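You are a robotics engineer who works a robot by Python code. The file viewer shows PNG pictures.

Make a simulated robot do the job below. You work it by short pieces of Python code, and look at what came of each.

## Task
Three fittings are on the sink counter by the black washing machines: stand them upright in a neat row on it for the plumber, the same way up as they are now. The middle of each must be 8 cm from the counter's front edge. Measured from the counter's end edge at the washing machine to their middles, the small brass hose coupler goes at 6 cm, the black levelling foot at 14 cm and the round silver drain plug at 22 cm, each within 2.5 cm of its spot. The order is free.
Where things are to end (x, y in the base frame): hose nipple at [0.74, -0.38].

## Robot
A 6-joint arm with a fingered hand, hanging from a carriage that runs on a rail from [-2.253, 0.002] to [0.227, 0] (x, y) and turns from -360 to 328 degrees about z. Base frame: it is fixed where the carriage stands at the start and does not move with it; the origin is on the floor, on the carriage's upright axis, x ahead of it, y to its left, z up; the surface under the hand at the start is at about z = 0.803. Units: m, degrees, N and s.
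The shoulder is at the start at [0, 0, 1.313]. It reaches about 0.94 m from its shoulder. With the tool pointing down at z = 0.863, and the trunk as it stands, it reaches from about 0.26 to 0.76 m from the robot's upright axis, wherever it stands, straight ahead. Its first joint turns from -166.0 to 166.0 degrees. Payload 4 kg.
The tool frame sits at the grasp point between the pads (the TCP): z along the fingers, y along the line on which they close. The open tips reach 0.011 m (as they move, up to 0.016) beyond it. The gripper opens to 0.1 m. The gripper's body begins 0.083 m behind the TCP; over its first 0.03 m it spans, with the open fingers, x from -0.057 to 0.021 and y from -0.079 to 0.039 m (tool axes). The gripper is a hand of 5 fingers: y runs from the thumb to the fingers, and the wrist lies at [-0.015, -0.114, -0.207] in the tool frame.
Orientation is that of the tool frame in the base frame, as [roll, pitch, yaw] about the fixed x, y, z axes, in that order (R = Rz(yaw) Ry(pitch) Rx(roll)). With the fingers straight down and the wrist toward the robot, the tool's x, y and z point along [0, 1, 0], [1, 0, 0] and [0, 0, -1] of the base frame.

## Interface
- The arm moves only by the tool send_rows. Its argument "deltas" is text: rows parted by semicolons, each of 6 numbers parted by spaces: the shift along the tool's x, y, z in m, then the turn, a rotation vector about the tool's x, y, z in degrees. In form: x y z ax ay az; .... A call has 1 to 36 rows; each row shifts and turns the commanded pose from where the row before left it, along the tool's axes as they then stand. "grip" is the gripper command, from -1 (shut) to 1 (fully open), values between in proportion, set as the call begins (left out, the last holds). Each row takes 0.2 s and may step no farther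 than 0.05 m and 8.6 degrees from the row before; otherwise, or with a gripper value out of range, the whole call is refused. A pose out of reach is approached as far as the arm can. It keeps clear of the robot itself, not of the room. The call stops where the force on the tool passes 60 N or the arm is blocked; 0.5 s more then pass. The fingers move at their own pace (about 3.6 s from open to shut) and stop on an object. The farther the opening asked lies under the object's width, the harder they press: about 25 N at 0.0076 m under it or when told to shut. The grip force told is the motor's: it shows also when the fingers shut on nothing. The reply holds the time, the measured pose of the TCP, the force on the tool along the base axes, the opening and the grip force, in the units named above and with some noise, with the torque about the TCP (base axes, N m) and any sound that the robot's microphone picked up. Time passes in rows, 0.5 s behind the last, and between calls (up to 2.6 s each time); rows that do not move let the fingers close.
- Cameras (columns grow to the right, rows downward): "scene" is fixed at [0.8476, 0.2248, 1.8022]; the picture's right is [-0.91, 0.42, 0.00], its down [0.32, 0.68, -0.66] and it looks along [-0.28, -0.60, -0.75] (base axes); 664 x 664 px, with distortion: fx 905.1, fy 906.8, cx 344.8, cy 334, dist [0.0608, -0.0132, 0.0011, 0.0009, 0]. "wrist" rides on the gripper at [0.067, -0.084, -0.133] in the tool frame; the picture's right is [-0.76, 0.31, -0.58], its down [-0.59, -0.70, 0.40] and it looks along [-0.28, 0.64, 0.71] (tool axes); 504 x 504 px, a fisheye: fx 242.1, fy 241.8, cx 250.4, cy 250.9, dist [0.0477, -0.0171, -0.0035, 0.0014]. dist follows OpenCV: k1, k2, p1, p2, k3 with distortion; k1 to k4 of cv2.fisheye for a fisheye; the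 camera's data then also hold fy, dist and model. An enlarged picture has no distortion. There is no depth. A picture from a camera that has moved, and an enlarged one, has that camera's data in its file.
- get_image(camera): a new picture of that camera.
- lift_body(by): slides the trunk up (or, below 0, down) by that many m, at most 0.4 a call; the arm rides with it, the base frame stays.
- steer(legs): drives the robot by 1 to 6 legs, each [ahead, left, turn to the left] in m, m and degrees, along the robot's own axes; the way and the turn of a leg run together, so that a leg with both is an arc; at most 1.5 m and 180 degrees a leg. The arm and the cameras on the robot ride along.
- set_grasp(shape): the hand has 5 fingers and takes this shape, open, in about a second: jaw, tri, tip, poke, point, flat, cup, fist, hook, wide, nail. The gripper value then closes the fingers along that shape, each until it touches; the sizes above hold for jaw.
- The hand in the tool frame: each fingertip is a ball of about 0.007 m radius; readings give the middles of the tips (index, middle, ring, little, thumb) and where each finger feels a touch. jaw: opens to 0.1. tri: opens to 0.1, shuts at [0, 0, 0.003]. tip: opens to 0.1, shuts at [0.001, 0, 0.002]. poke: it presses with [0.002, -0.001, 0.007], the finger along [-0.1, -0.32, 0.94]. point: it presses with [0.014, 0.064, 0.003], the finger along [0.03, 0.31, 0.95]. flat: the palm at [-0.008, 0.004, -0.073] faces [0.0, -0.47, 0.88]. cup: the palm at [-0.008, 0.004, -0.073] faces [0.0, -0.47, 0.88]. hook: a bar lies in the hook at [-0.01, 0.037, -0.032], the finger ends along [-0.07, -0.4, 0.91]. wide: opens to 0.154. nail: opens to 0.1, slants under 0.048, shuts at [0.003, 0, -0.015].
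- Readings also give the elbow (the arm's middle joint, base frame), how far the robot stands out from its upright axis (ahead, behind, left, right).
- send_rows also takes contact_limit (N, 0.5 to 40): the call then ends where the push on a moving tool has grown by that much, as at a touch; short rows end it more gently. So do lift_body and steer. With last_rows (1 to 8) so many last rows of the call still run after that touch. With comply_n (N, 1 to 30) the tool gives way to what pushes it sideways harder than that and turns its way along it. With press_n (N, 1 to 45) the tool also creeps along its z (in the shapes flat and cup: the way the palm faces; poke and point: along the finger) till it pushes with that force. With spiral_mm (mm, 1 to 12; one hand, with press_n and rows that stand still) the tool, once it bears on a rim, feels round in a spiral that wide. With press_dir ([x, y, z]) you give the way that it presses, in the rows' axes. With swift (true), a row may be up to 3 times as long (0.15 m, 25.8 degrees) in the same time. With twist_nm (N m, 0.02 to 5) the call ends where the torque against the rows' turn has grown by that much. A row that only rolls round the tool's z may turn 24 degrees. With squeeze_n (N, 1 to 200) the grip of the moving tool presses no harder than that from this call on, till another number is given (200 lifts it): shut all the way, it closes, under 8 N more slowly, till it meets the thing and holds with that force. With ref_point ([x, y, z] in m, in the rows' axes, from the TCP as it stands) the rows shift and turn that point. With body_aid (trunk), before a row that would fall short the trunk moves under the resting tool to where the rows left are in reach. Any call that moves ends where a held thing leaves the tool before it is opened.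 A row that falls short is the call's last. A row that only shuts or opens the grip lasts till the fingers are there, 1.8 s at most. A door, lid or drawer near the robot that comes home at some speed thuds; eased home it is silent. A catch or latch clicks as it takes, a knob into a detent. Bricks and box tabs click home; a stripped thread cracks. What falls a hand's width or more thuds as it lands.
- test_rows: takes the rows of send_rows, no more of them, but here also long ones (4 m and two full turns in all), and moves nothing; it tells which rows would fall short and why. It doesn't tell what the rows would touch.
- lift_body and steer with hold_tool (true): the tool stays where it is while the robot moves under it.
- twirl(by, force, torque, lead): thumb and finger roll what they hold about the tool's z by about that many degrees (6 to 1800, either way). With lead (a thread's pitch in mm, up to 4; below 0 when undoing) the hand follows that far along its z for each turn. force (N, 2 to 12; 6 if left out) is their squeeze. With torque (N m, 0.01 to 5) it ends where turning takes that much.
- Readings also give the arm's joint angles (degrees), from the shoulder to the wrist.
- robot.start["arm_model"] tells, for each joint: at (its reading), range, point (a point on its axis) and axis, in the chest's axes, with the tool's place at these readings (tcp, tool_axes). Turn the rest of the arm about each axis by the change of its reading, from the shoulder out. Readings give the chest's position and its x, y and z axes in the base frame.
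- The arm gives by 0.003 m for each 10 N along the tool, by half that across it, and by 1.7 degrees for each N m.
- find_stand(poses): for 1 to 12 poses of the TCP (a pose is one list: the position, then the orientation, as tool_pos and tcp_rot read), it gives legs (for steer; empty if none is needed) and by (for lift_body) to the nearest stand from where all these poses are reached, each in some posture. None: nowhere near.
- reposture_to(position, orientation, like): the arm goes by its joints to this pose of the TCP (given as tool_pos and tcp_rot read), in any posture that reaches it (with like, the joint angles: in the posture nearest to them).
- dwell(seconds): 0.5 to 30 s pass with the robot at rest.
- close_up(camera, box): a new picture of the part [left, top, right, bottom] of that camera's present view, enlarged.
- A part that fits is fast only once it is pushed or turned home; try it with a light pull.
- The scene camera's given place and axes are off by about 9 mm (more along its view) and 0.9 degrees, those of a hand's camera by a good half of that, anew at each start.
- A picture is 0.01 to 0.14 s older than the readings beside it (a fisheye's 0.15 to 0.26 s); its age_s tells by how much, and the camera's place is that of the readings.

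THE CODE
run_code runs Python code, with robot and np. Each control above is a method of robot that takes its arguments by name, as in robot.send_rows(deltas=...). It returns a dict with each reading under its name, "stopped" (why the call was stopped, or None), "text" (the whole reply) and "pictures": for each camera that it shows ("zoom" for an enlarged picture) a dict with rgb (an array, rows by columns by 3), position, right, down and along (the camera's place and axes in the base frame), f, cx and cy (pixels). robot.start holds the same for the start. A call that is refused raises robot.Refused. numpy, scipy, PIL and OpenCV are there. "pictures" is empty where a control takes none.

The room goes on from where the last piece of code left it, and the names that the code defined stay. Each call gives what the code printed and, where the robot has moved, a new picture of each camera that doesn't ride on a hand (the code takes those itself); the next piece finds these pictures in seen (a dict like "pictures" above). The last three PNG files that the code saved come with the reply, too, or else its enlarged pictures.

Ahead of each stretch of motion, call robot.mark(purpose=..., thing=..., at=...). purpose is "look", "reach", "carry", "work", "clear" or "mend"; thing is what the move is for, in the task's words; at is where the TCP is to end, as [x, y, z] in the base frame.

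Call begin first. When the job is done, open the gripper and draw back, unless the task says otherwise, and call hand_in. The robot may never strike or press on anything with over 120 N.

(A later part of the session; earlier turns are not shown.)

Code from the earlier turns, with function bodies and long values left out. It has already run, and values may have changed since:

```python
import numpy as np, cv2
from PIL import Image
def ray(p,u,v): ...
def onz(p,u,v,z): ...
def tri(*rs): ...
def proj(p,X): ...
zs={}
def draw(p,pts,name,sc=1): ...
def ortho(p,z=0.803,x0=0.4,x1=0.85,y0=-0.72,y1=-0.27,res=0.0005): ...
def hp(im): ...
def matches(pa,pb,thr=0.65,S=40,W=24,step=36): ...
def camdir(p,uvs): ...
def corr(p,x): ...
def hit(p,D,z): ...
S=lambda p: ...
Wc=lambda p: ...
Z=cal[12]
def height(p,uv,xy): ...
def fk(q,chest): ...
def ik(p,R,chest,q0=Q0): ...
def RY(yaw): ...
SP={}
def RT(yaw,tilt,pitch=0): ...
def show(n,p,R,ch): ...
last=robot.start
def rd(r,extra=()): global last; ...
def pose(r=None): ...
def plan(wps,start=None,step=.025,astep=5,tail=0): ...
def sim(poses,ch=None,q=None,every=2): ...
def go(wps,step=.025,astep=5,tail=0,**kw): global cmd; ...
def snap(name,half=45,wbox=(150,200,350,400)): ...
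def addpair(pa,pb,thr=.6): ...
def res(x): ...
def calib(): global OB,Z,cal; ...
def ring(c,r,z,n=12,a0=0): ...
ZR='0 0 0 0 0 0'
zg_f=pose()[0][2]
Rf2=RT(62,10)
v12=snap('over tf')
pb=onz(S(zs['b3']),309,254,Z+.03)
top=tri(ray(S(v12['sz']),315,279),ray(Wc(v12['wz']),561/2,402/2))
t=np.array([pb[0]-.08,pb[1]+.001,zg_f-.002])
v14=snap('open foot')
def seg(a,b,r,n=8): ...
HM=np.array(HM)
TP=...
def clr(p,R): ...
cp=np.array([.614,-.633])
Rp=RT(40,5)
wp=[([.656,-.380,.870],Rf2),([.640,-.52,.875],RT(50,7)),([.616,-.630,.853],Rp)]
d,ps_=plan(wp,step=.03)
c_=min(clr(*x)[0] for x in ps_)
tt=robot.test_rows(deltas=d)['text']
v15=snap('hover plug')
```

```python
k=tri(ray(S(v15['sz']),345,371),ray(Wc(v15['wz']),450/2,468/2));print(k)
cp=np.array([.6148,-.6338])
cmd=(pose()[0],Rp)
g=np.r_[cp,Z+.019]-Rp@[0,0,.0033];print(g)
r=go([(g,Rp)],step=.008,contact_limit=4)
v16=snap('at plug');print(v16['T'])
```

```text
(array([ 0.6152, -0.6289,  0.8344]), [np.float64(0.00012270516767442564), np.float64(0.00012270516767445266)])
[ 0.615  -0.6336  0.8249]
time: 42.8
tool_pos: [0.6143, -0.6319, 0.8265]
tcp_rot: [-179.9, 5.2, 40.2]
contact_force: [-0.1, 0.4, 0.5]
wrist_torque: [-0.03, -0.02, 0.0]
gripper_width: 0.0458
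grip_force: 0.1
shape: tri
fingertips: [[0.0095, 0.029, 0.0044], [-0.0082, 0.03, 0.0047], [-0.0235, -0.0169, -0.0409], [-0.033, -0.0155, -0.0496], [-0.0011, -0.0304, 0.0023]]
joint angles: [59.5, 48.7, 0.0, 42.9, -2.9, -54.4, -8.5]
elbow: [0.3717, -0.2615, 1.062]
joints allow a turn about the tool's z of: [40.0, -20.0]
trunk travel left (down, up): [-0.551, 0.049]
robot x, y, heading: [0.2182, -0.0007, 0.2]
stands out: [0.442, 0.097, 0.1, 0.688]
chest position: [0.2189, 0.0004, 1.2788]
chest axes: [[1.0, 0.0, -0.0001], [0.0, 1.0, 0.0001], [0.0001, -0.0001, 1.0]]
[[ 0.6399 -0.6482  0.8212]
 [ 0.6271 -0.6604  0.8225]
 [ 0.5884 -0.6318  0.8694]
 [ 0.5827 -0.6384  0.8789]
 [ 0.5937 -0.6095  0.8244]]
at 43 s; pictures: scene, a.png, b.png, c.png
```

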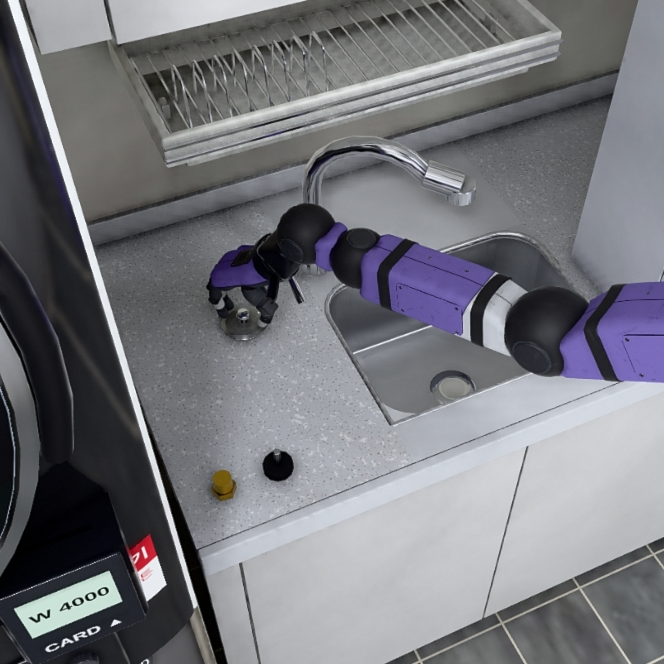

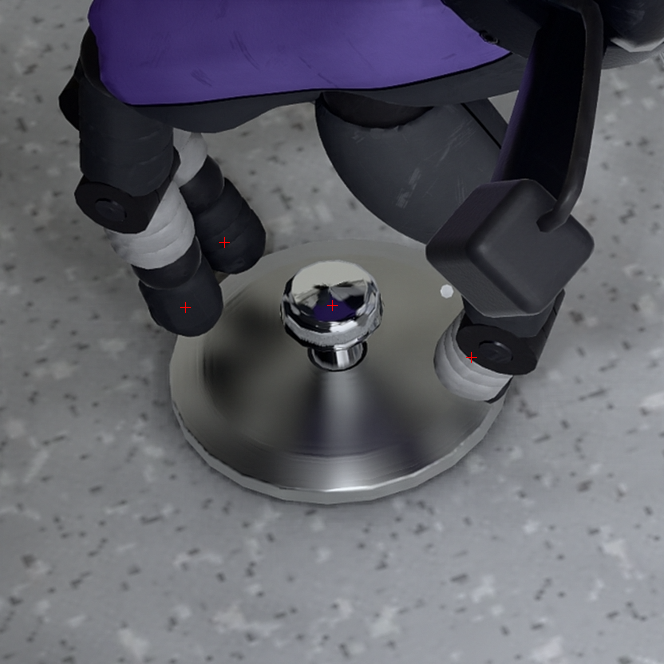

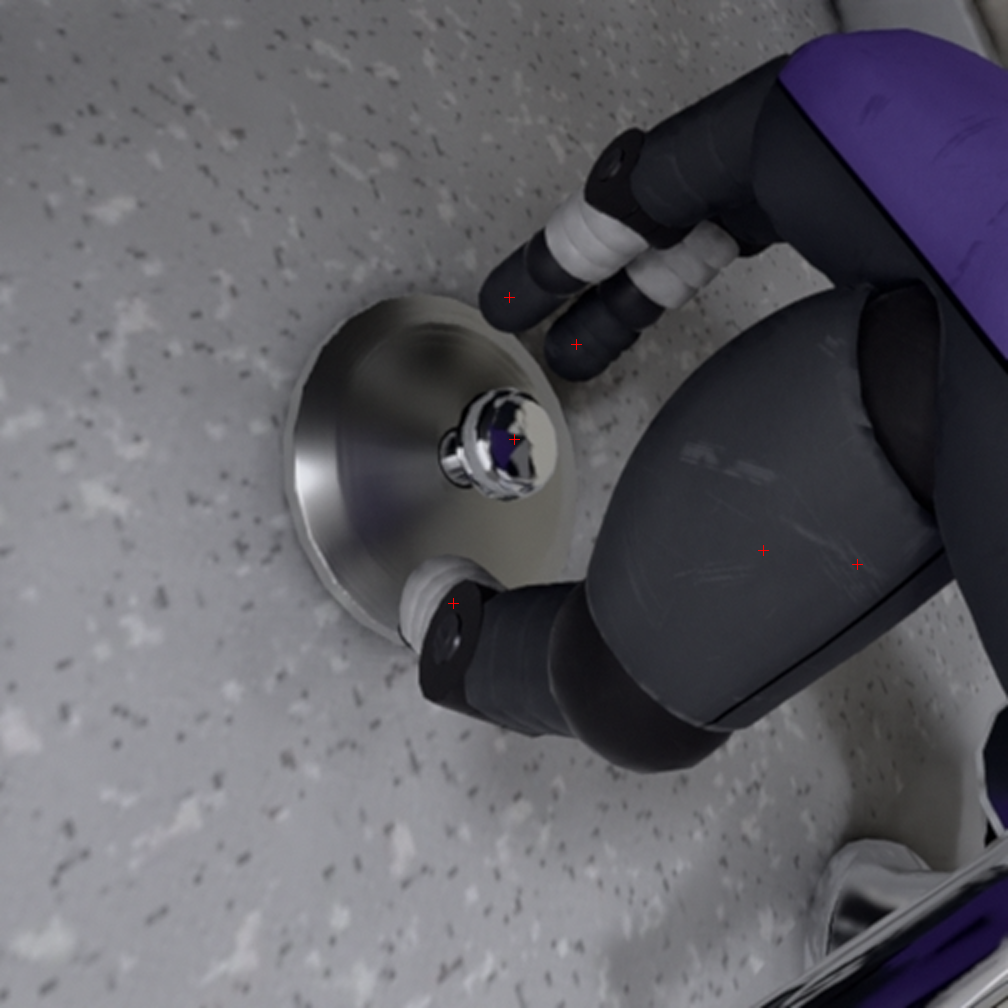

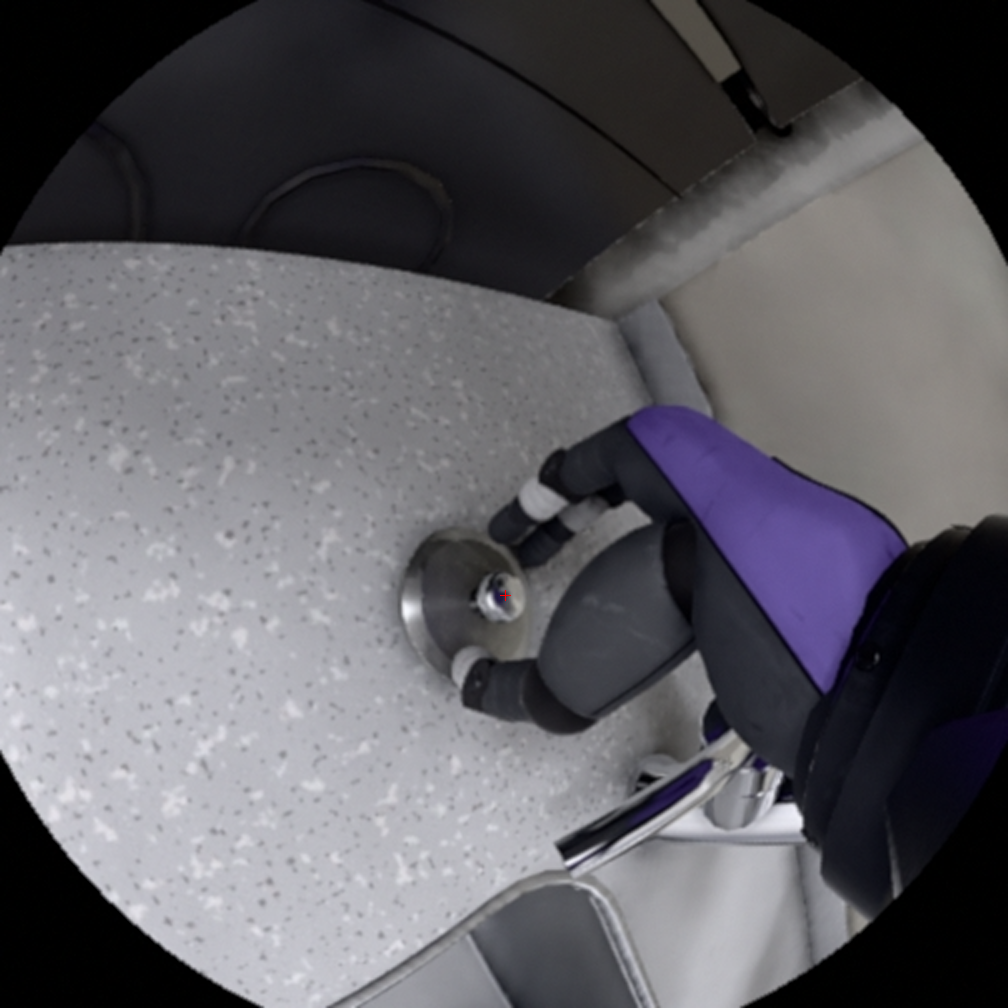

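```python
r=rd(robot.send_rows(deltas='0 0.0005 0.0012 0 0 0;'+';'.join([ZR]*6),grip=-1,squeeze_n=10))
v17=snap('grip plug');print(v17['T'])
```

```text
time: 44.7
tool_pos: [0.613, -0.6341, 0.8258]
tcp_rot: [-179.9, 5.2, 40.2]
contact_force: [-0.9, -0.1, 0.4]
mean force: [0.13, -0.1, 0.32]
wrist_torque: [0.01, -0.03, 0.02]
gripper_width: 0.0121
grip_force: 7.1
shape: tri
fingertips: [[0.0085, 0.0129, 0.0029], [-0.009, 0.0104, 0.0041], [-0.0241, -0.0173, -0.0428], [-0.033, -0.0162, -0.0514], [0.0007, -0.0176, 0.0032]]
touch: [[0.0069, 0.0079, 0.0042], [-0.0053, 0.0058, 0.0024], -, -, [0.0008, -0.0127, 0.0039]]
joint angles: [59.6, 48.9, 0.0, 42.4, -3.0, -54.1, -8.5]
elbow: [0.3721, -0.2648, 1.0632]
joints allow a turn about the tool's z of: [30.0, -20.0]
trunk travel left (down, up): [-0.551, 0.049]
robot x, y, heading: [0.2182, -0.0007, 0.2]
stands out: [0.441, 0.097, 0.1, 0.686]
chest position: [0.2189, 0.0003, 1.2788]
chest axes: [[1.0, 0.0, -0.0001], [0.0, 1.0, 0.0], [0.0001, 0.0, 1.0]]
[[ 0.6276 -0.6387  0.8221]
 [ 0.6126 -0.6481  0.8225]
 [ 0.5865 -0.6339  0.8706]
 [ 0.5811 -0.64    0.88  ]
 [ 0.6019 -0.6204  0.8226]]
at 45 s; pictures: scene, a.png, b.png, c.png
```

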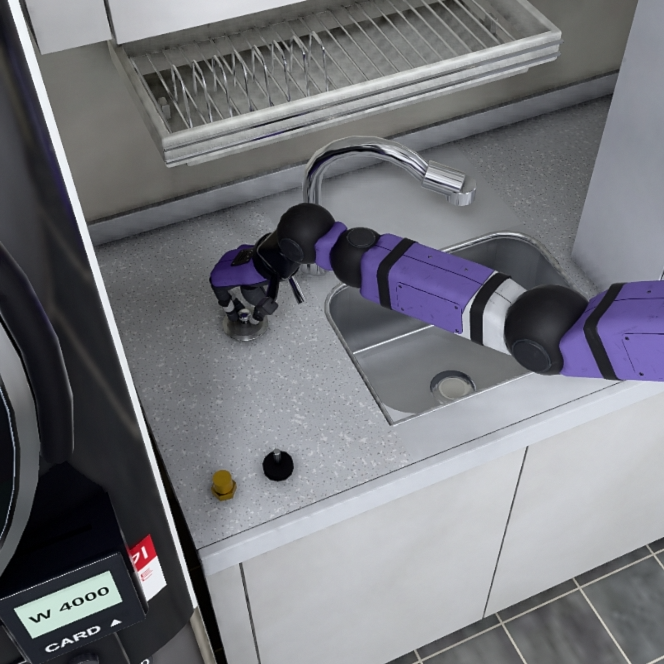

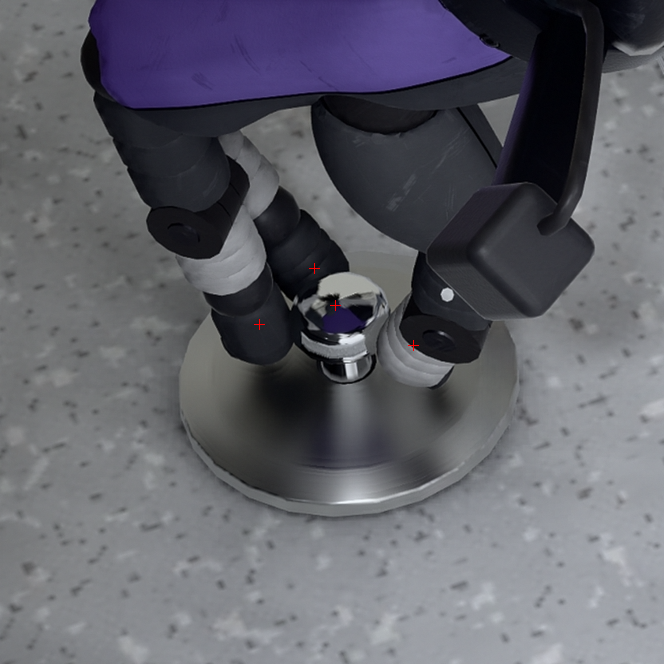

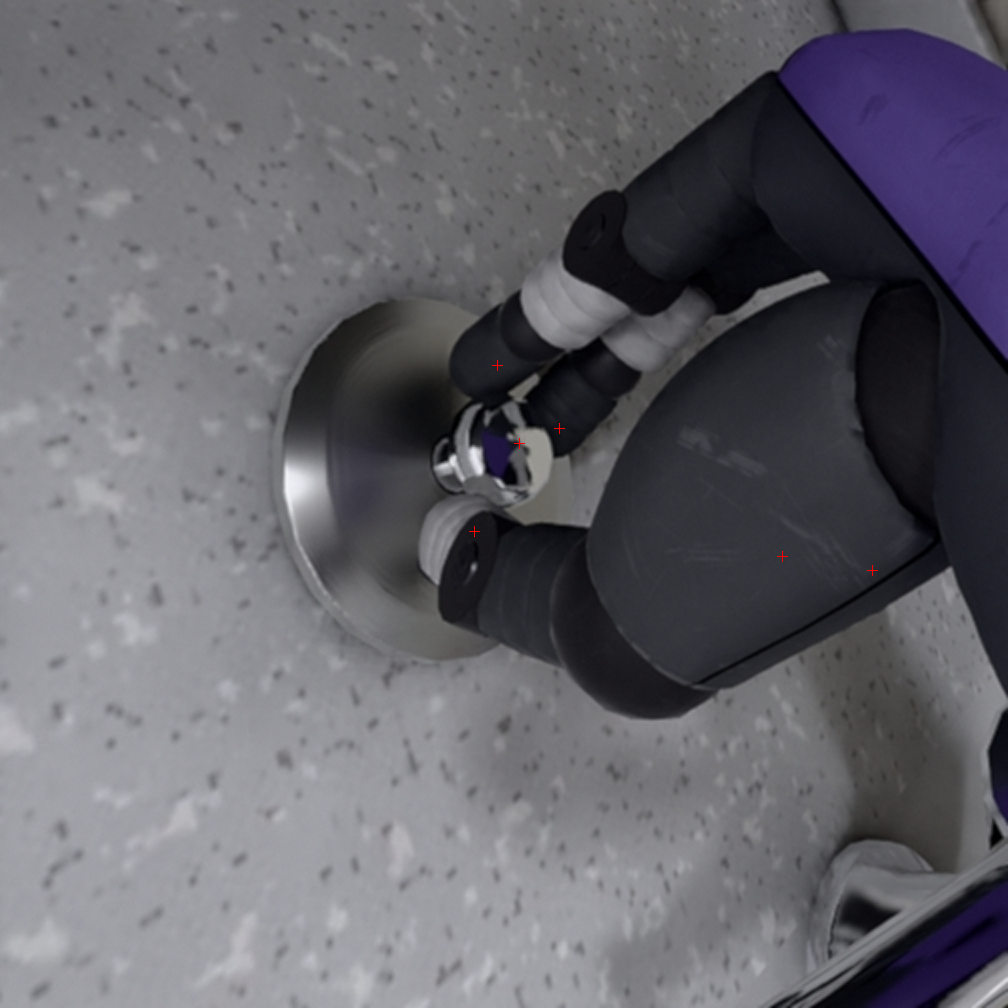

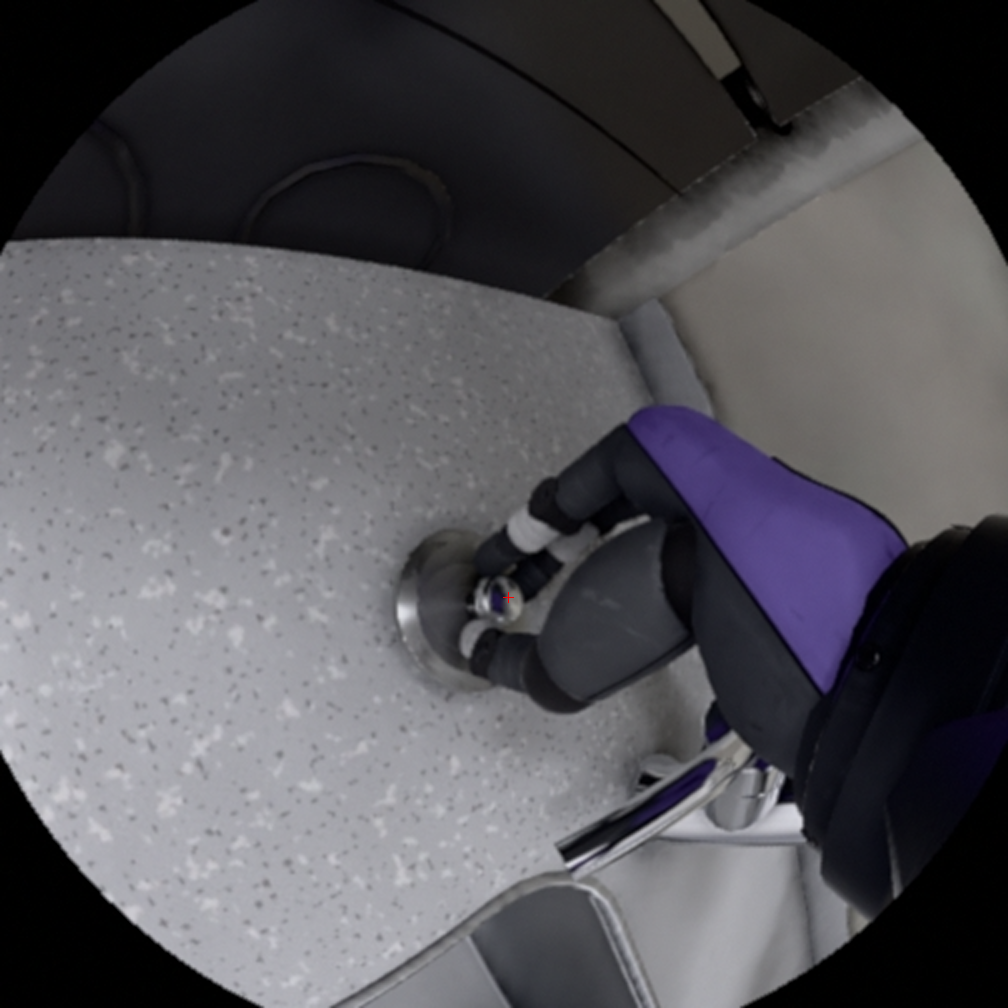

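```python
zg_p=pose()[0][2]
Rp2=RT(56,5)
cmd=(pose()[0],Rp)
wp=[([.615,-.628,.848],Rp),([.610,-.52,.853],RT(47,5)),([.578,-.380,.842],Rp2)]
d,ps_=plan(wp,step=.028);sim(ps_);c_=min(clr(*x)[0] for x in ps_);print(c_);tt=robot.test_rows(deltas=d)['text'];print(tt)
robot.mark(purpose='carry',thing='round silver drain plug',at=[.577,-.379,.826])
if c_>.018 and tt.startswith('every'):
    r=go(wp,step=.028)
v18=snap('over tp')
```

```text
[ 0.6145 -0.6314  0.8413] [ 59.  48.   0.  46.  -3. -57.  -8.] 0.0 [[0.37, -0.26, 1.06], [0.5, -0.48, 1.04], [0.54, -0.54, 1.05]]
[ 0.6146 -0.6103  0.8505] [ 59.  44.   0.  56.  -4. -63.  -7.] 0.0 [[0.37, -0.24, 1.04], [0.5, -0.46, 1.04], [0.54, -0.52, 1.06]]
[ 0.6123 -0.5571  0.8527] [ 58.  35.   0.  72. -10. -70.  -4.] 0.0 [[0.35, -0.21, 1.0], [0.48, -0.42, 1.04], [0.53, -0.47, 1.06]]
[ 0.608  -0.5007  0.8528] [ 57.  28.   0.  84. -21. -75.   5.] 0.0 [[0.33, -0.18, 0.97], [0.47, -0.38, 1.03], [0.52, -0.42, 1.06]]
[ 0.5988 -0.4509  0.8502] [ 58.  23.   0.  93. -38. -77.  19.] 0.0 [[0.31, -0.15, 0.95], [0.44, -0.36, 1.03], [0.51, -0.38, 1.06]]
[ 0.5873 -0.4088  0.846 ] [ 59.  20.   0. 100. -57. -78.  35.] 0.0 [[0.3, -0.14, 0.94], [0.42, -0.34, 1.03], [0.5, -0.34, 1.05]]
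[ 0.578 -0.38   0.842] [ 60.  18.   0. 104. -70. -78.  46.] 0.0 [[0.29, -0.13, 0.94], [0.41, -0.33, 1.04], [0.49, -0.31, 1.05]]
0.022
every row is in reach
fingertips at the last pose, as now bent (base frame): [[0.595, -0.379, 0.837], [0.582, -0.392, 0.838], [0.554, -0.386, 0.885], [0.55, -0.394, 0.895], [0.565, -0.37, 0.838]]
time: 48.2
tool_pos: [0.5785, -0.3777, 0.8407]
tcp_rot: [180.0, 4.8, 56.0]
contact_force: [-0.8, -0.7, -0.3]
wrist_torque: [0.0, -0.02, 0.01]
gripper_width: 0.0089
grip_force: 9.7
shape: tri
fingertips: [[0.0074, 0.0114, 0.0033], [-0.009, 0.009, 0.004], [-0.0229, -0.0186, -0.0547], [-0.0315, -0.0161, -0.0615], [0.0007, -0.0176, 0.0032]]
touch: [[0.0071, 0.0076, 0.0034], [-0.0051, 0.006, 0.004], -, -, [0.0023, -0.012, 0.0036]]
joint angles: [59.9, 17.5, 0.0, 103.7, -69.6, -77.5, 45.3]
elbow: [0.2917, -0.1284, 0.9337]
joints allow a turn about the tool's z of: [0.0, 0.0]
trunk travel left (down, up): [-0.551, 0.049]
robot x, y, heading: [0.2182, -0.0006, 0.2]
stands out: [0.405, 0.097, 0.097, 0.437]
chest position: [0.2189, 0.0004, 1.2788]
chest axes: [[1.0, 0.0, 0.0], [0.0, 1.0, 0.0], [0.0, 0.0, 1.0]]
at 48 s; pictures: scene, a.png, b.png, c.png
```

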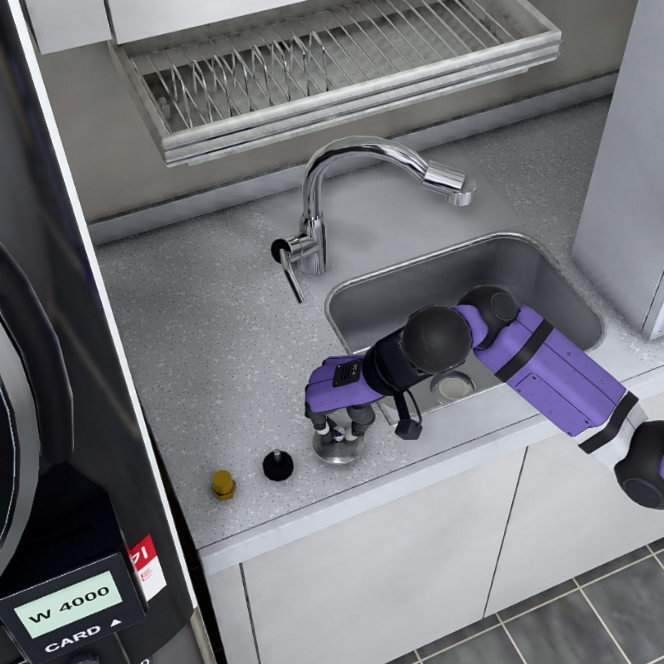

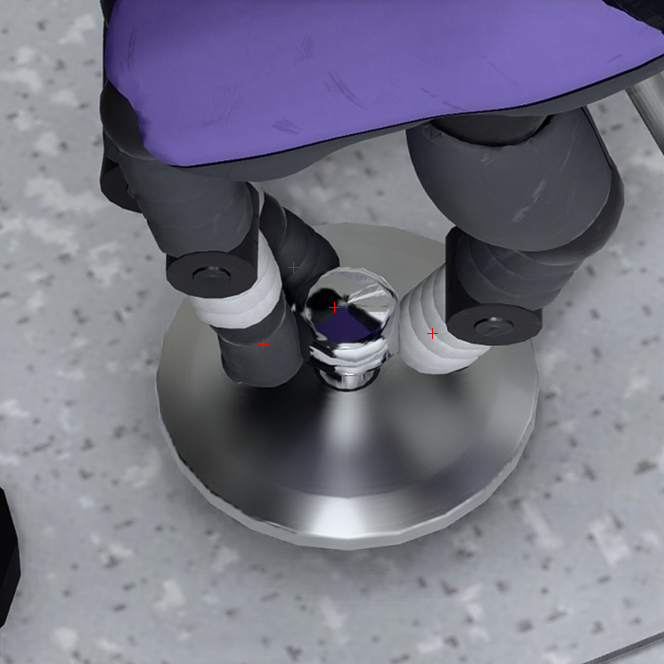

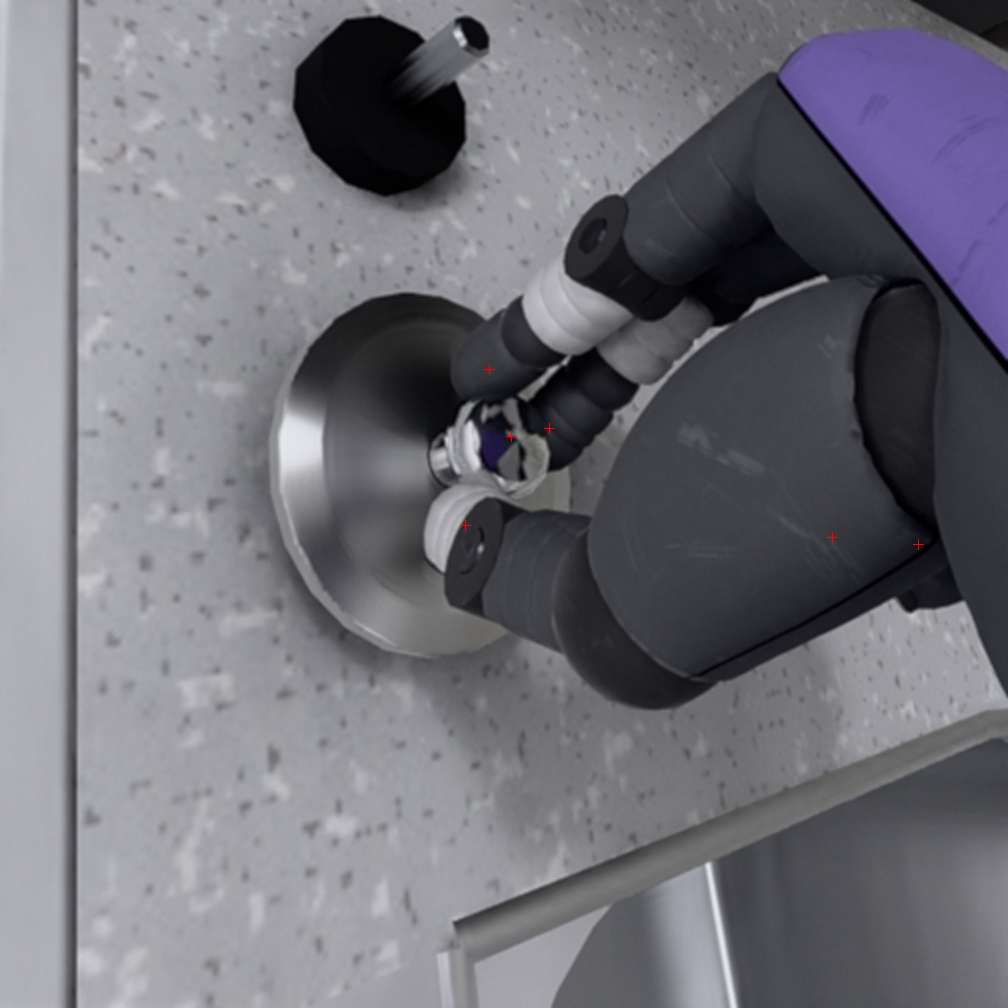

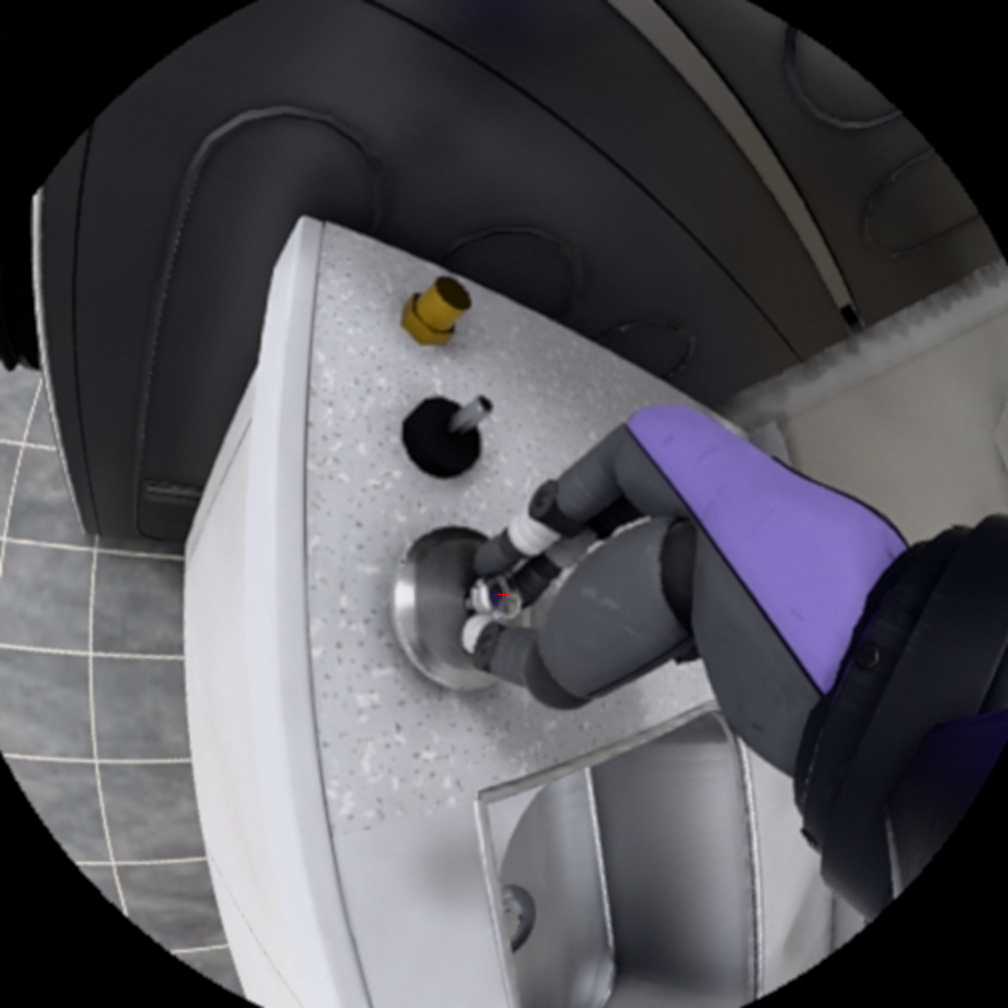

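```python
cmd=(pose()[0],Rp2)
r=go([([.579,-.3815,zg_p-.003],Rp2)],step=.006,contact_limit=2.5)
if abs(pose()[0][2]-zg_p)<.0035:
    robot.mark(purpose='clear',thing='round silver drain plug',at=[.58,-.40,.95])
    r=rd(robot.send_rows(deltas=ZR,grip=-0.15))
v19=snap('open plug')
cmd=(pose()[0],Rp2)
for wp in ([([.580,-.383,.865],Rp2),([.605,-.42,.95],RT(52,5))],[([.580,-.383,.865],RT(55,6)),([.59,-.41,.95],RT(56,15))]):
    d,ps_=plan(wp,step=.03);sim(ps_,every=1);print(robot.test_rows(deltas=d)['text'])
```

```text
time: 49.7
tool_pos: [0.5788, -0.3804, 0.8244]
tcp_rot: [-180.0, 4.8, 56.1]
contact_force: [0.5, 0.9, 0.9]
wrist_torque: [-0.01, 0.03, -0.01]
gripper_width: 0.0094
grip_force: 9.9
shape: tri
fingertips: [[0.0074, 0.0114, 0.0033], [-0.0098, 0.0087, 0.0038], [-0.0229, -0.0186, -0.0547], [-0.0315, -0.0161, -0.0615], [-0.0008, -0.0172, 0.0027]]
touch: [[0.0072, 0.0078, 0.0032], [-0.0052, 0.0046, 0.0032], -, -, [0.0009, -0.0123, 0.0038]]
joint angles: [58.5, 14.4, 0.0, 103.3, -53.7, -76.4, 30.3]
elbow: [0.2858, -0.1114, 0.9296]
joints allow a turn about the tool's z of: [0.0, 0.0]
trunk travel left (down, up): [-0.551, 0.049]
robot x, y, heading: [0.2183, -0.0006, 0.2]
stands out: [0.406, 0.097, 0.097, 0.439]
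chest position: [0.219, 0.0004, 1.2787]
chest axes: [[1.0, 0.0, 0.0], [0.0, 1.0, 0.0], [0.0, 0.0, 1.0]]
stopped in row 4: the force on the tool changed by as much as was asked; the commanded pose now lies on the row's line, as far along as the tool got
time: 51.5
tool_pos: [0.5786, -0.3805, 0.8244]
tcp_rot: [-180.0, 4.8, 56.1]
contact_force: [1.2, 0.0, -0.6]
mean force: [-0.02, 0.23, 0.09]
wrist_torque: [-0.01, -0.02, 0.01]
gripper_width: 0.0436
grip_force: 0.1
shape: tri
fingertips: [[0.0098, 0.0276, 0.0032], [-0.0091, 0.0278, 0.0039], [-0.024, -0.017, -0.0404], [-0.0331, -0.0154, -0.0502], [-0.0003, -0.0279, 0.0026]]
joint angles: [58.5, 14.4, 0.0, 103.3, -53.7, -76.4, 30.2]
elbow: [0.2858, -0.1114, 0.9296]
joints allow a turn about the tool's z of: [0.0, 0.0]
trunk travel left (down, up): [-0.551, 0.049]
robot x, y, heading: [0.2182, -0.0007, 0.2]
stands out: [0.412, 0.097, 0.097, 0.439]
chest position: [0.2189, 0.0003, 1.2788]
chest axes: [[1.0, 0.0, 0.0], [0.0, 1.0, 0.0], [0.0, 0.0, 1.0]]
[ 0.5789 -0.381   0.8412] [ 60.  18.   0. 103. -69. -78.  45.] 0.0 [[0.29, -0.13, 0.94], [0.41, -0.33, 1.03], [0.49, -0.31, 1.05]]
[ 0.58   -0.383   0.8648] [ 60.  22.   0. 104. -84. -78.  60.] 0.0049 [[0.3, -0.15, 0.95], [0.42, -0.35, 1.06], [0.49, -0.31, 1.07]]
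[ 0.5834 -0.3883  0.8908] [ 60.  23.   0. 105. -84. -79.  61.] 0.0162 [[0.31, -0.16, 0.95], [0.42, -0.35, 1.08], [0.49, -0.31, 1.08]]
[ 0.5903 -0.3985  0.9158] [ 59.  26.   0. 105. -84. -80.  63.] 0.0245 [[0.32, -0.17, 0.96], [0.43, -0.35, 1.09], [0.5, -0.32, 1.1]]
[ 0.5984 -0.4104  0.9365] [ 59.  29.   0. 103. -84. -82.  64.] 0.0293 [[0.33, -0.18, 0.97], [0.44, -0.36, 1.11], [0.51, -0.32, 1.12]]
[ 0.605 -0.42   0.95 ] [ 58.  31.   0. 102. -84. -83.  66.] 0.0311 [[0.34, -0.19, 0.98], [0.45, -0.37, 1.12], [0.52, -0.33, 1.13]]
would fall short: row 2, 3, 4, 5, 6 (row 2: joint 4 at its end (1 is at the shoulder); short by 0.01 m and 0.0 degrees; another posture of the arm reaches the last pose; with body_aid the robot looks for a place from which the rows are in reach)
fingertips at the last pose, as now bent (base frame): [[0.633, -0.432, 0.946], [0.622, -0.446, 0.948], [0.58, -0.428, 0.994], [0.577, -0.435, 1.004], [0.583, -0.404, 0.948]]
[ 0.5789 -0.381   0.8402] [ 59.  17.   0. 104. -65. -78.  42.] 0.0 [[0.29, -0.12, 0.93], [0.41, -0.32, 1.03], [0.49, -0.31, 1.05]]
[ 0.5799 -0.3828  0.863 ] [ 60.  22.   0. 104. -84. -80.  61.] 0.0022 [[0.31, -0.15, 0.95], [0.42, -0.34, 1.06], [0.49, -0.31, 1.07]]
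[ 0.5817 -0.3869  0.8888] [ 59.  23.   0. 106. -84. -82.  61.] 0.0127 [[0.31, -0.15, 0.95], [0.42, -0.34, 1.08], [0.49, -0.3, 1.08]]
[ 0.5844 -0.3943  0.9141] [ 58.  24.   0. 107. -84. -85.  60.] 0.0205 [[0.32, -0.16, 0.96], [0.43, -0.34, 1.09], [0.5, -0.3, 1.1]]
[ 0.5875 -0.403   0.9356] [ 49.  20.   0. 113. -12. -95.  -7.] 0.0 [[0.33, -0.12, 0.94], [0.46, -0.28, 1.09], [0.51, -0.31, 1.14]]
[ 0.59 -0.41  0.95] [ 50.  23.   0. 113. -19. -96.  -3.] 0.0 [[0.33, -0.14, 0.95], [0.46, -0.29, 1.1], [0.52, -0.31, 1.15]]
would fall short: row 2, 3, 4, 5, 6 (row 2: joint 4 at its end (1 is at the shoulder); short by 0.005 m and 0.0 degrees; another posture of the arm reaches the last pose; with body_aid the robot looks for a place from which the rows are in reach)
fingertips at the last pose, as now bent (base frame): [[0.619, -0.421, 0.945], [0.609, -0.436, 0.949], [0.57, -0.413, 0.997], [0.568, -0.419, 1.008], [0.567, -0.396, 0.948]]
at 51 s; pictures: scene, a.png, b.png, c.png
```

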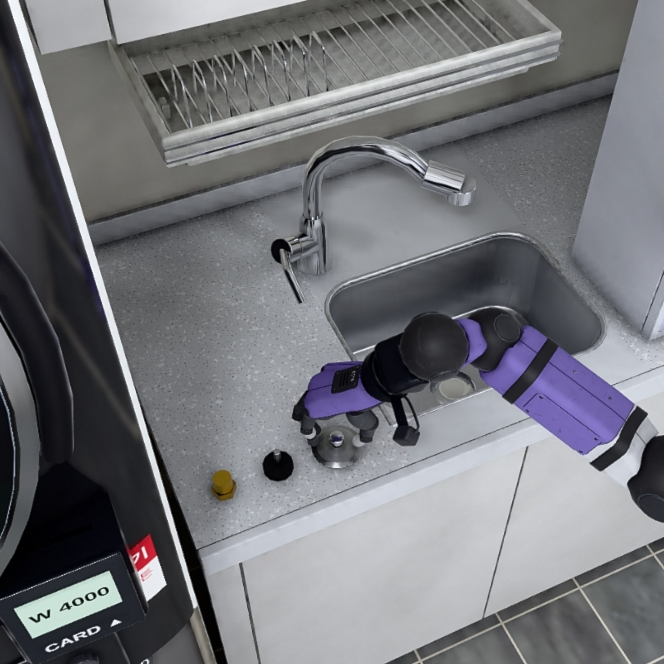

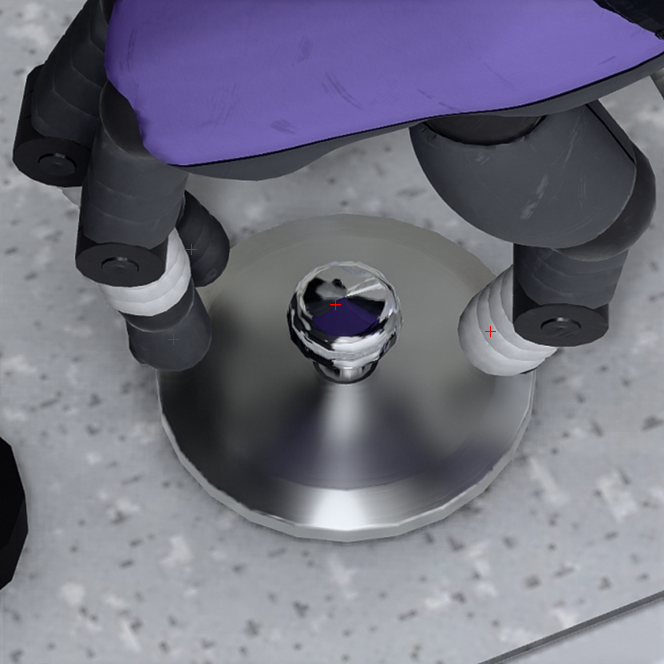

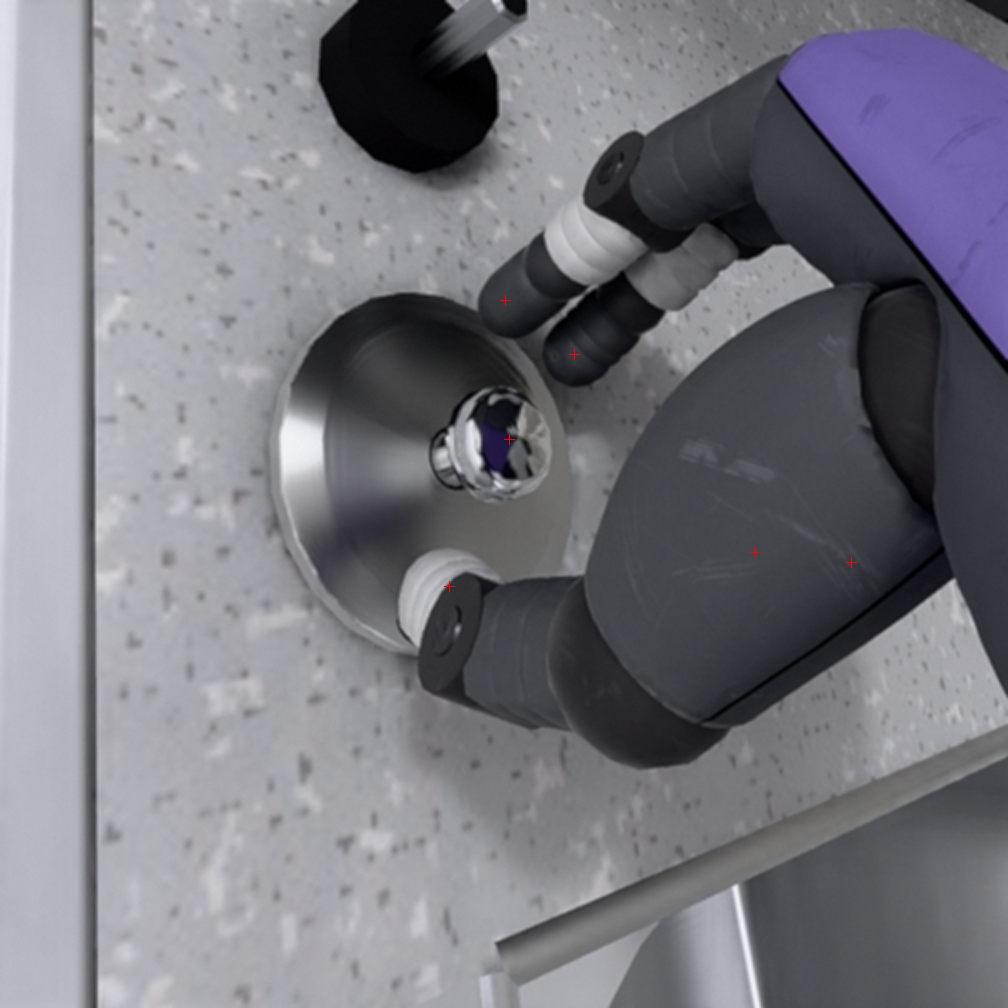

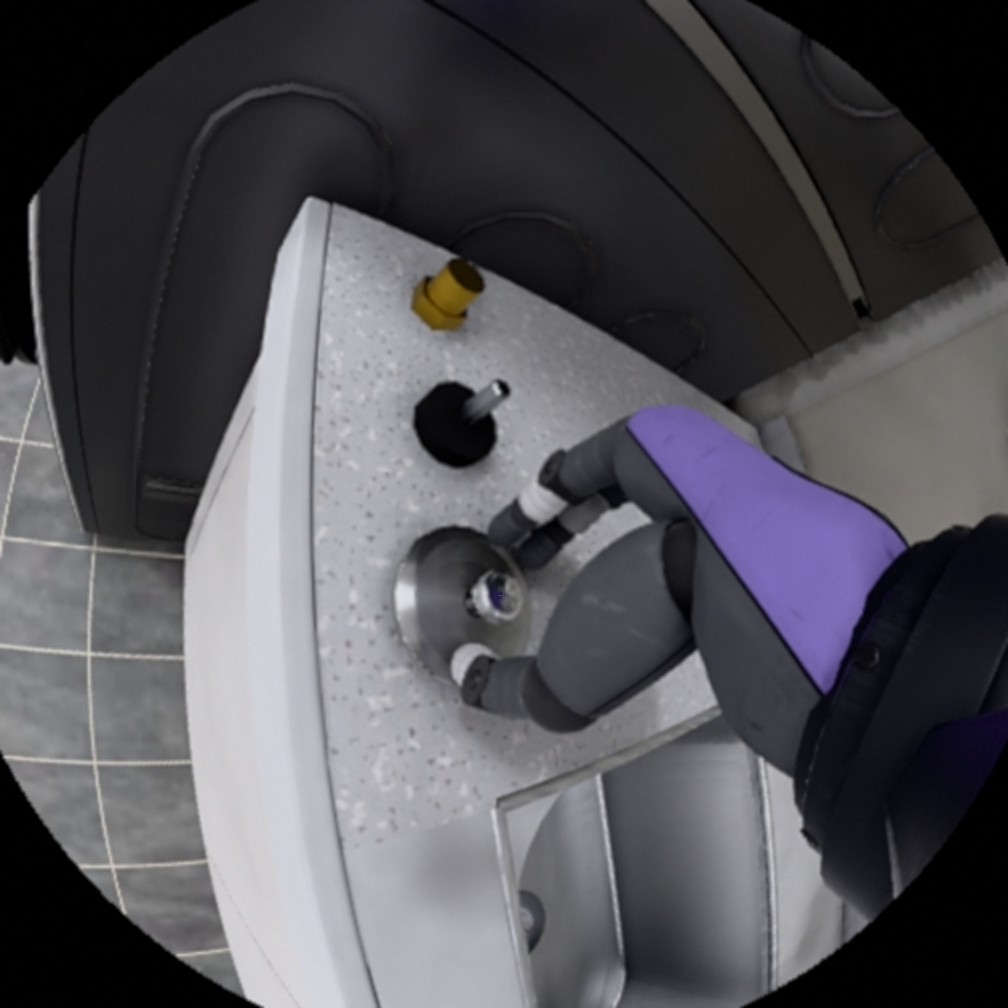

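```python
for Re in (RT(52,14,10),RT(52,14,-10),RT(50,12,-15)):
    wp=[([.580,-.385,.965],Re)]
    d,ps_=plan(wp,step=.03);sim(ps_,every=1);print(robot.test_rows(deltas=d)['text'])
```

```text
[ 0.5787 -0.3809  0.8383] [ 59.  17.   0. 103. -64. -79.  41.] 0.0 [[0.29, -0.12, 0.94], [0.42, -0.32, 1.03], [0.49, -0.31, 1.05]]
[ 0.5789 -0.3816  0.8584] [ 59.  22.   0. 102. -84. -83.  61.] 0.0045 [[0.31, -0.15, 0.95], [0.43, -0.34, 1.06], [0.5, -0.31, 1.07]]
[ 0.5792 -0.3823  0.8822] [ 57.  23.   0. 104. -84. -86.  62.] 0.0186 [[0.32, -0.15, 0.95], [0.44, -0.34, 1.07], [0.51, -0.3, 1.08]]
[ 0.5794 -0.3832  0.9072] [ 49.  20.   0. 111. -16. -98.   0.] 0.0 [[0.32, -0.12, 0.94], [0.47, -0.28, 1.08], [0.52, -0.31, 1.12]]
[ 0.5797 -0.3839  0.931 ] [  48.   23.    0.  111.  -20. -104.    4.] 0.0 [[0.34, -0.13, 0.95], [0.47, -0.29, 1.1], [0.53, -0.31, 1.15]]
[ 0.5799 -0.3846  0.9511] [  48.   26.    0.  111.  -22. -108.    6.] 0.0 [[0.35, -0.14, 0.96], [0.48, -0.29, 1.12], [0.54, -0.31, 1.17]]
[ 0.58  -0.385  0.965] [  47.   28.    0.  111.  -23. -111.    7.] 0.0 [[0.36, -0.15, 0.97], [0.49, -0.29, 1.13], [0.54, -0.31, 1.19]]
would fall short: row 2, 3, 4, 5, 6, 7 (row 2: joint 4 at its end (1 is at the shoulder); short by 0.008 m and 1.0 degrees; another posture of the arm reaches the last pose; with body_aid the robot looks for a place from which the rows are in reach)
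fingertips at the last pose, as now bent (base frame): [[0.606, -0.398, 0.955], [0.596, -0.412, 0.96], [0.566, -0.391, 1.014], [0.564, -0.399, 1.024], [0.558, -0.369, 0.968]]
[ 0.5787 -0.3809  0.8383] [ 58.  15.   0. 105. -55. -78.  32.] 0.0 [[0.29, -0.11, 0.93], [0.41, -0.31, 1.02], [0.49, -0.31, 1.04]]
[ 0.5789 -0.3816  0.8584] [ 59.  16.   0. 108. -63. -79.  40.] 0.0 [[0.29, -0.12, 0.93], [0.41, -0.31, 1.04], [0.48, -0.3, 1.06]]
[ 0.5792 -0.3823  0.8822] [ 59.  20.   0. 109. -81. -81.  57.] 0.0 [[0.3, -0.14, 0.94], [0.41, -0.33, 1.07], [0.48, -0.3, 1.08]]
[ 0.5794 -0.3832  0.9072] [ 59.  21.   0. 113. -84. -82.  61.] 0.005 [[0.31, -0.14, 0.95], [0.41, -0.32, 1.09], [0.48, -0.28, 1.1]]
[ 0.5797 -0.3839  0.931 ] [ 50.  13.   0. 120. -14. -87.  -3.] 0.0 [[0.3, -0.09, 0.93], [0.43, -0.25, 1.07], [0.48, -0.28, 1.12]]
[ 0.5799 -0.3846  0.9511] [ 50.  14.   0. 122. -21. -89.   3.] 0.0 [[0.3, -0.1, 0.93], [0.43, -0.25, 1.08], [0.48, -0.27, 1.14]]
[ 0.58  -0.385  0.965] [ 51.  15.   0. 123. -24. -90.   5.] 0.0 [[0.3, -0.1, 0.93], [0.43, -0.25, 1.09], [0.48, -0.27, 1.15]]
would fall short: row 4, 5, 6 (row 4: joint 4 at its end (1 is at the shoulder); short by 0.015 m and 1.0 degrees; another posture of the arm reaches the last pose; with body_aid the robot looks for a place from which the rows are in reach)
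fingertips at the last pose, as now bent (base frame): [[0.609, -0.397, 0.965], [0.598, -0.411, 0.969], [0.554, -0.384, 1.008], [0.55, -0.389, 1.019], [0.558, -0.371, 0.958]]
[ 0.5787 -0.3809  0.8383] [ 58.  14.   0. 106. -53. -77.  30.] 0.0 [[0.29, -0.11, 0.93], [0.41, -0.31, 1.02], [0.48, -0.31, 1.04]]
[ 0.5789 -0.3816  0.8584] [ 58.  14.   0. 109. -57. -78.  34.] 0.0 [[0.29, -0.11, 0.93], [0.41, -0.3, 1.03], [0.48, -0.3, 1.06]]
[ 0.5792 -0.3823  0.8822] [ 59.  15.   0. 112. -62. -79.  40.] 0.0 [[0.29, -0.11, 0.93], [0.4, -0.3, 1.05], [0.48, -0.29, 1.08]]
[ 0.5794 -0.3832  0.9072] [ 59.  18.   0. 115. -73. -80.  51.] 0.0 [[0.3, -0.13, 0.94], [0.4, -0.31, 1.08], [0.47, -0.28, 1.09]]
[ 0.5797 -0.3839  0.931 ] [ 59.  20.   0. 118. -84. -81.  62.] 0.0013 [[0.3, -0.14, 0.94], [0.4, -0.31, 1.1], [0.47, -0.27, 1.11]]
[ 0.5799 -0.3846  0.9511] [ 59.  21.   0. 120. -84. -82.  63.] 0.0037 [[0.3, -0.14, 0.94], [0.4, -0.3, 1.11], [0.47, -0.27, 1.12]]
[ 0.58  -0.385  0.965] [ 53.  13.   0. 125. -32. -84.  14.] 0.0 [[0.29, -0.1, 0.93], [0.41, -0.25, 1.09], [0.47, -0.26, 1.13]]
would fall short: row 6 (row 6: joint 4 at its end (1 is at the shoulder); short by 0.021 m and 2.0 degrees; another posture of the arm reaches the last pose; with body_aid the robot looks for a place from which the rows are in reach)
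fingertips at the last pose, as now bent (base frame): [[0.609, -0.398, 0.968], [0.598, -0.411, 0.971], [0.55, -0.382, 1.006], [0.545, -0.387, 1.016], [0.559, -0.371, 0.956]]
at 51 s; pictures: scene
```

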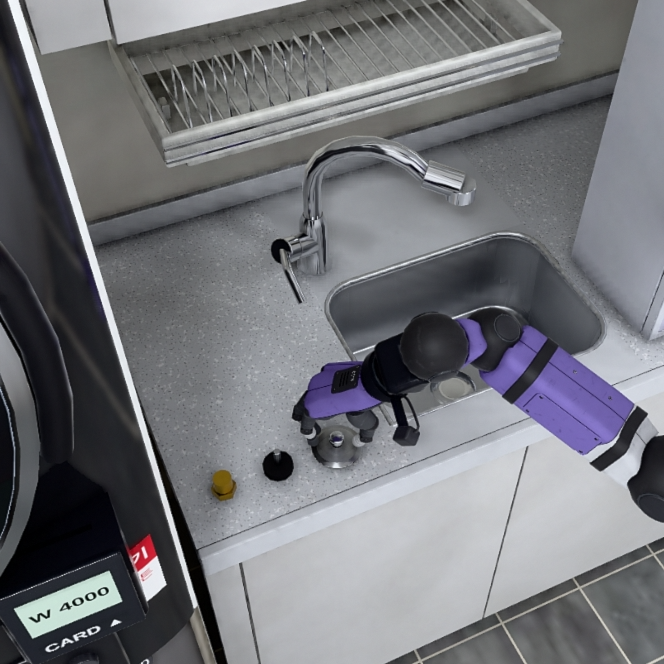

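```python
wp=[([.580,-.385,.965],RT(50,17,-25))]
d,ps_=plan(wp,step=.03);sim(ps_,every=1);tt=robot.test_rows(deltas=d)['text'];print(tt)
if tt.startswith('every'):
    robot.mark(purpose='clear',thing='round silver drain plug',at=[.58,-.385,.965])
    r=go(wp,step=.03,grip=1)
zs['row']=robot.close_up(camera='scene',box=[180,390,380,590])['pictures']['zoom']
C=OB['corner']
spots=[[C[0]-a,C[1]-.08] for a in (.06,.14,.22)]
draw(S(zs['row']),np.vstack([ring(s_,.025,Z,24) for s_ in spots]),'a.png')
zs['lev2']=robot.close_up(camera='scene',box=[255,215,350,310])['pictures']['zoom']
Image.fromarray(np.hstack([zs['lev']['rgb'],zs['lev2']['rgb']])).save('b.png')
Image.fromarray(robot.get_image(camera='wrist')['pictures']['wrist']['rgb']).resize((1008,1008),Image.LANCZOS).save('c.png')
```

```text
[ 0.5787 -0.3809  0.8362] [ 58.  13.   0. 106. -48. -76.  25.] 0.0 [[0.28, -0.1, 0.93], [0.41, -0.3, 1.01], [0.48, -0.31, 1.04]]
[ 0.5789 -0.3814  0.853 ] [ 57.  11.   0. 110. -41. -76.  19.] 0.0 [[0.28, -0.09, 0.92], [0.41, -0.28, 1.02], [0.48, -0.3, 1.05]]
[ 0.5791 -0.3821  0.873 ] [ 54.   9.   0. 114. -30. -76.   9.] 0.0 [[0.27, -0.08, 0.92], [0.41, -0.26, 1.02], [0.47, -0.29, 1.06]]
[ 0.5793 -0.3828  0.8947] [ 51.   7.   0. 118. -16. -75.  -3.] 0.0 [[0.27, -0.06, 0.91], [0.41, -0.24, 1.03], [0.47, -0.27, 1.07]]
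[ 0.5795 -0.3834  0.9164] [ 48.   6.   0. 122.  -4. -73. -14.] 0.0 [[0.27, -0.06, 0.91], [0.42, -0.22, 1.04], [0.46, -0.26, 1.08]]
[ 0.5797 -0.3841  0.9364] [ 46.   5.   0. 124.   6. -71. -22.] 0.0 [[0.27, -0.05, 0.91], [0.42, -0.21, 1.04], [0.46, -0.25, 1.09]]
[ 0.5799 -0.3846  0.9532] [ 44.   5.   0. 126.  11. -70. -27.] 0.0 [[0.27, -0.05, 0.91], [0.42, -0.2, 1.05], [0.45, -0.25, 1.1]]
[ 0.58  -0.385  0.965] [ 43.   5.   0. 127.  14. -68. -30.] 0.0 [[0.27, -0.05, 0.91], [0.42, -0.19, 1.05], [0.45, -0.24, 1.1]]
every row is in reach
fingertips at the last pose, as now bent (base frame): [[0.609, -0.396, 0.971], [0.598, -0.409, 0.976], [0.547, -0.377, 1.002], [0.541, -0.38, 1.013], [0.559, -0.374, 0.952]]
time: 53.5
tool_pos: [0.5787, -0.3868, 0.9659]
tcp_rot: [155.0, 17.0, 50.2]
contact_force: [0.5, 0.1, 0.3]
wrist_torque: [-0.01, -0.03, -0.01]
gripper_width: 0.0992
grip_force: 0.1
shape: tri
fingertips: [[0.0088, 0.0558, -0.0002], [-0.0078, 0.0571, 0.0042], [-0.024, -0.017, -0.0404], [-0.0325, -0.0155, -0.0491], [0.0002, -0.0583, 0.0023]]
joint angles: [44.0, 4.8, 0.0, 127.4, 11.9, -68.6, -28.1]
elbow: [0.2673, -0.0448, 0.912]
joints allow a turn about the tool's z of: [0.0, 0.0]
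trunk travel left (down, up): [-0.551, 0.049]
robot x, y, heading: [0.2183, -0.0007, 0.2]
stands out: [0.42, 0.1, 0.1, 0.435]
chest position: [0.219, 0.0004, 1.2788]
chest axes: [[1.0, 0.0, 0.0001], [0.0, 1.0, 0.0001], [-0.0001, -0.0001, 1.0]]
at 54 s; pictures: scene, a.png, b.png, c.png
```

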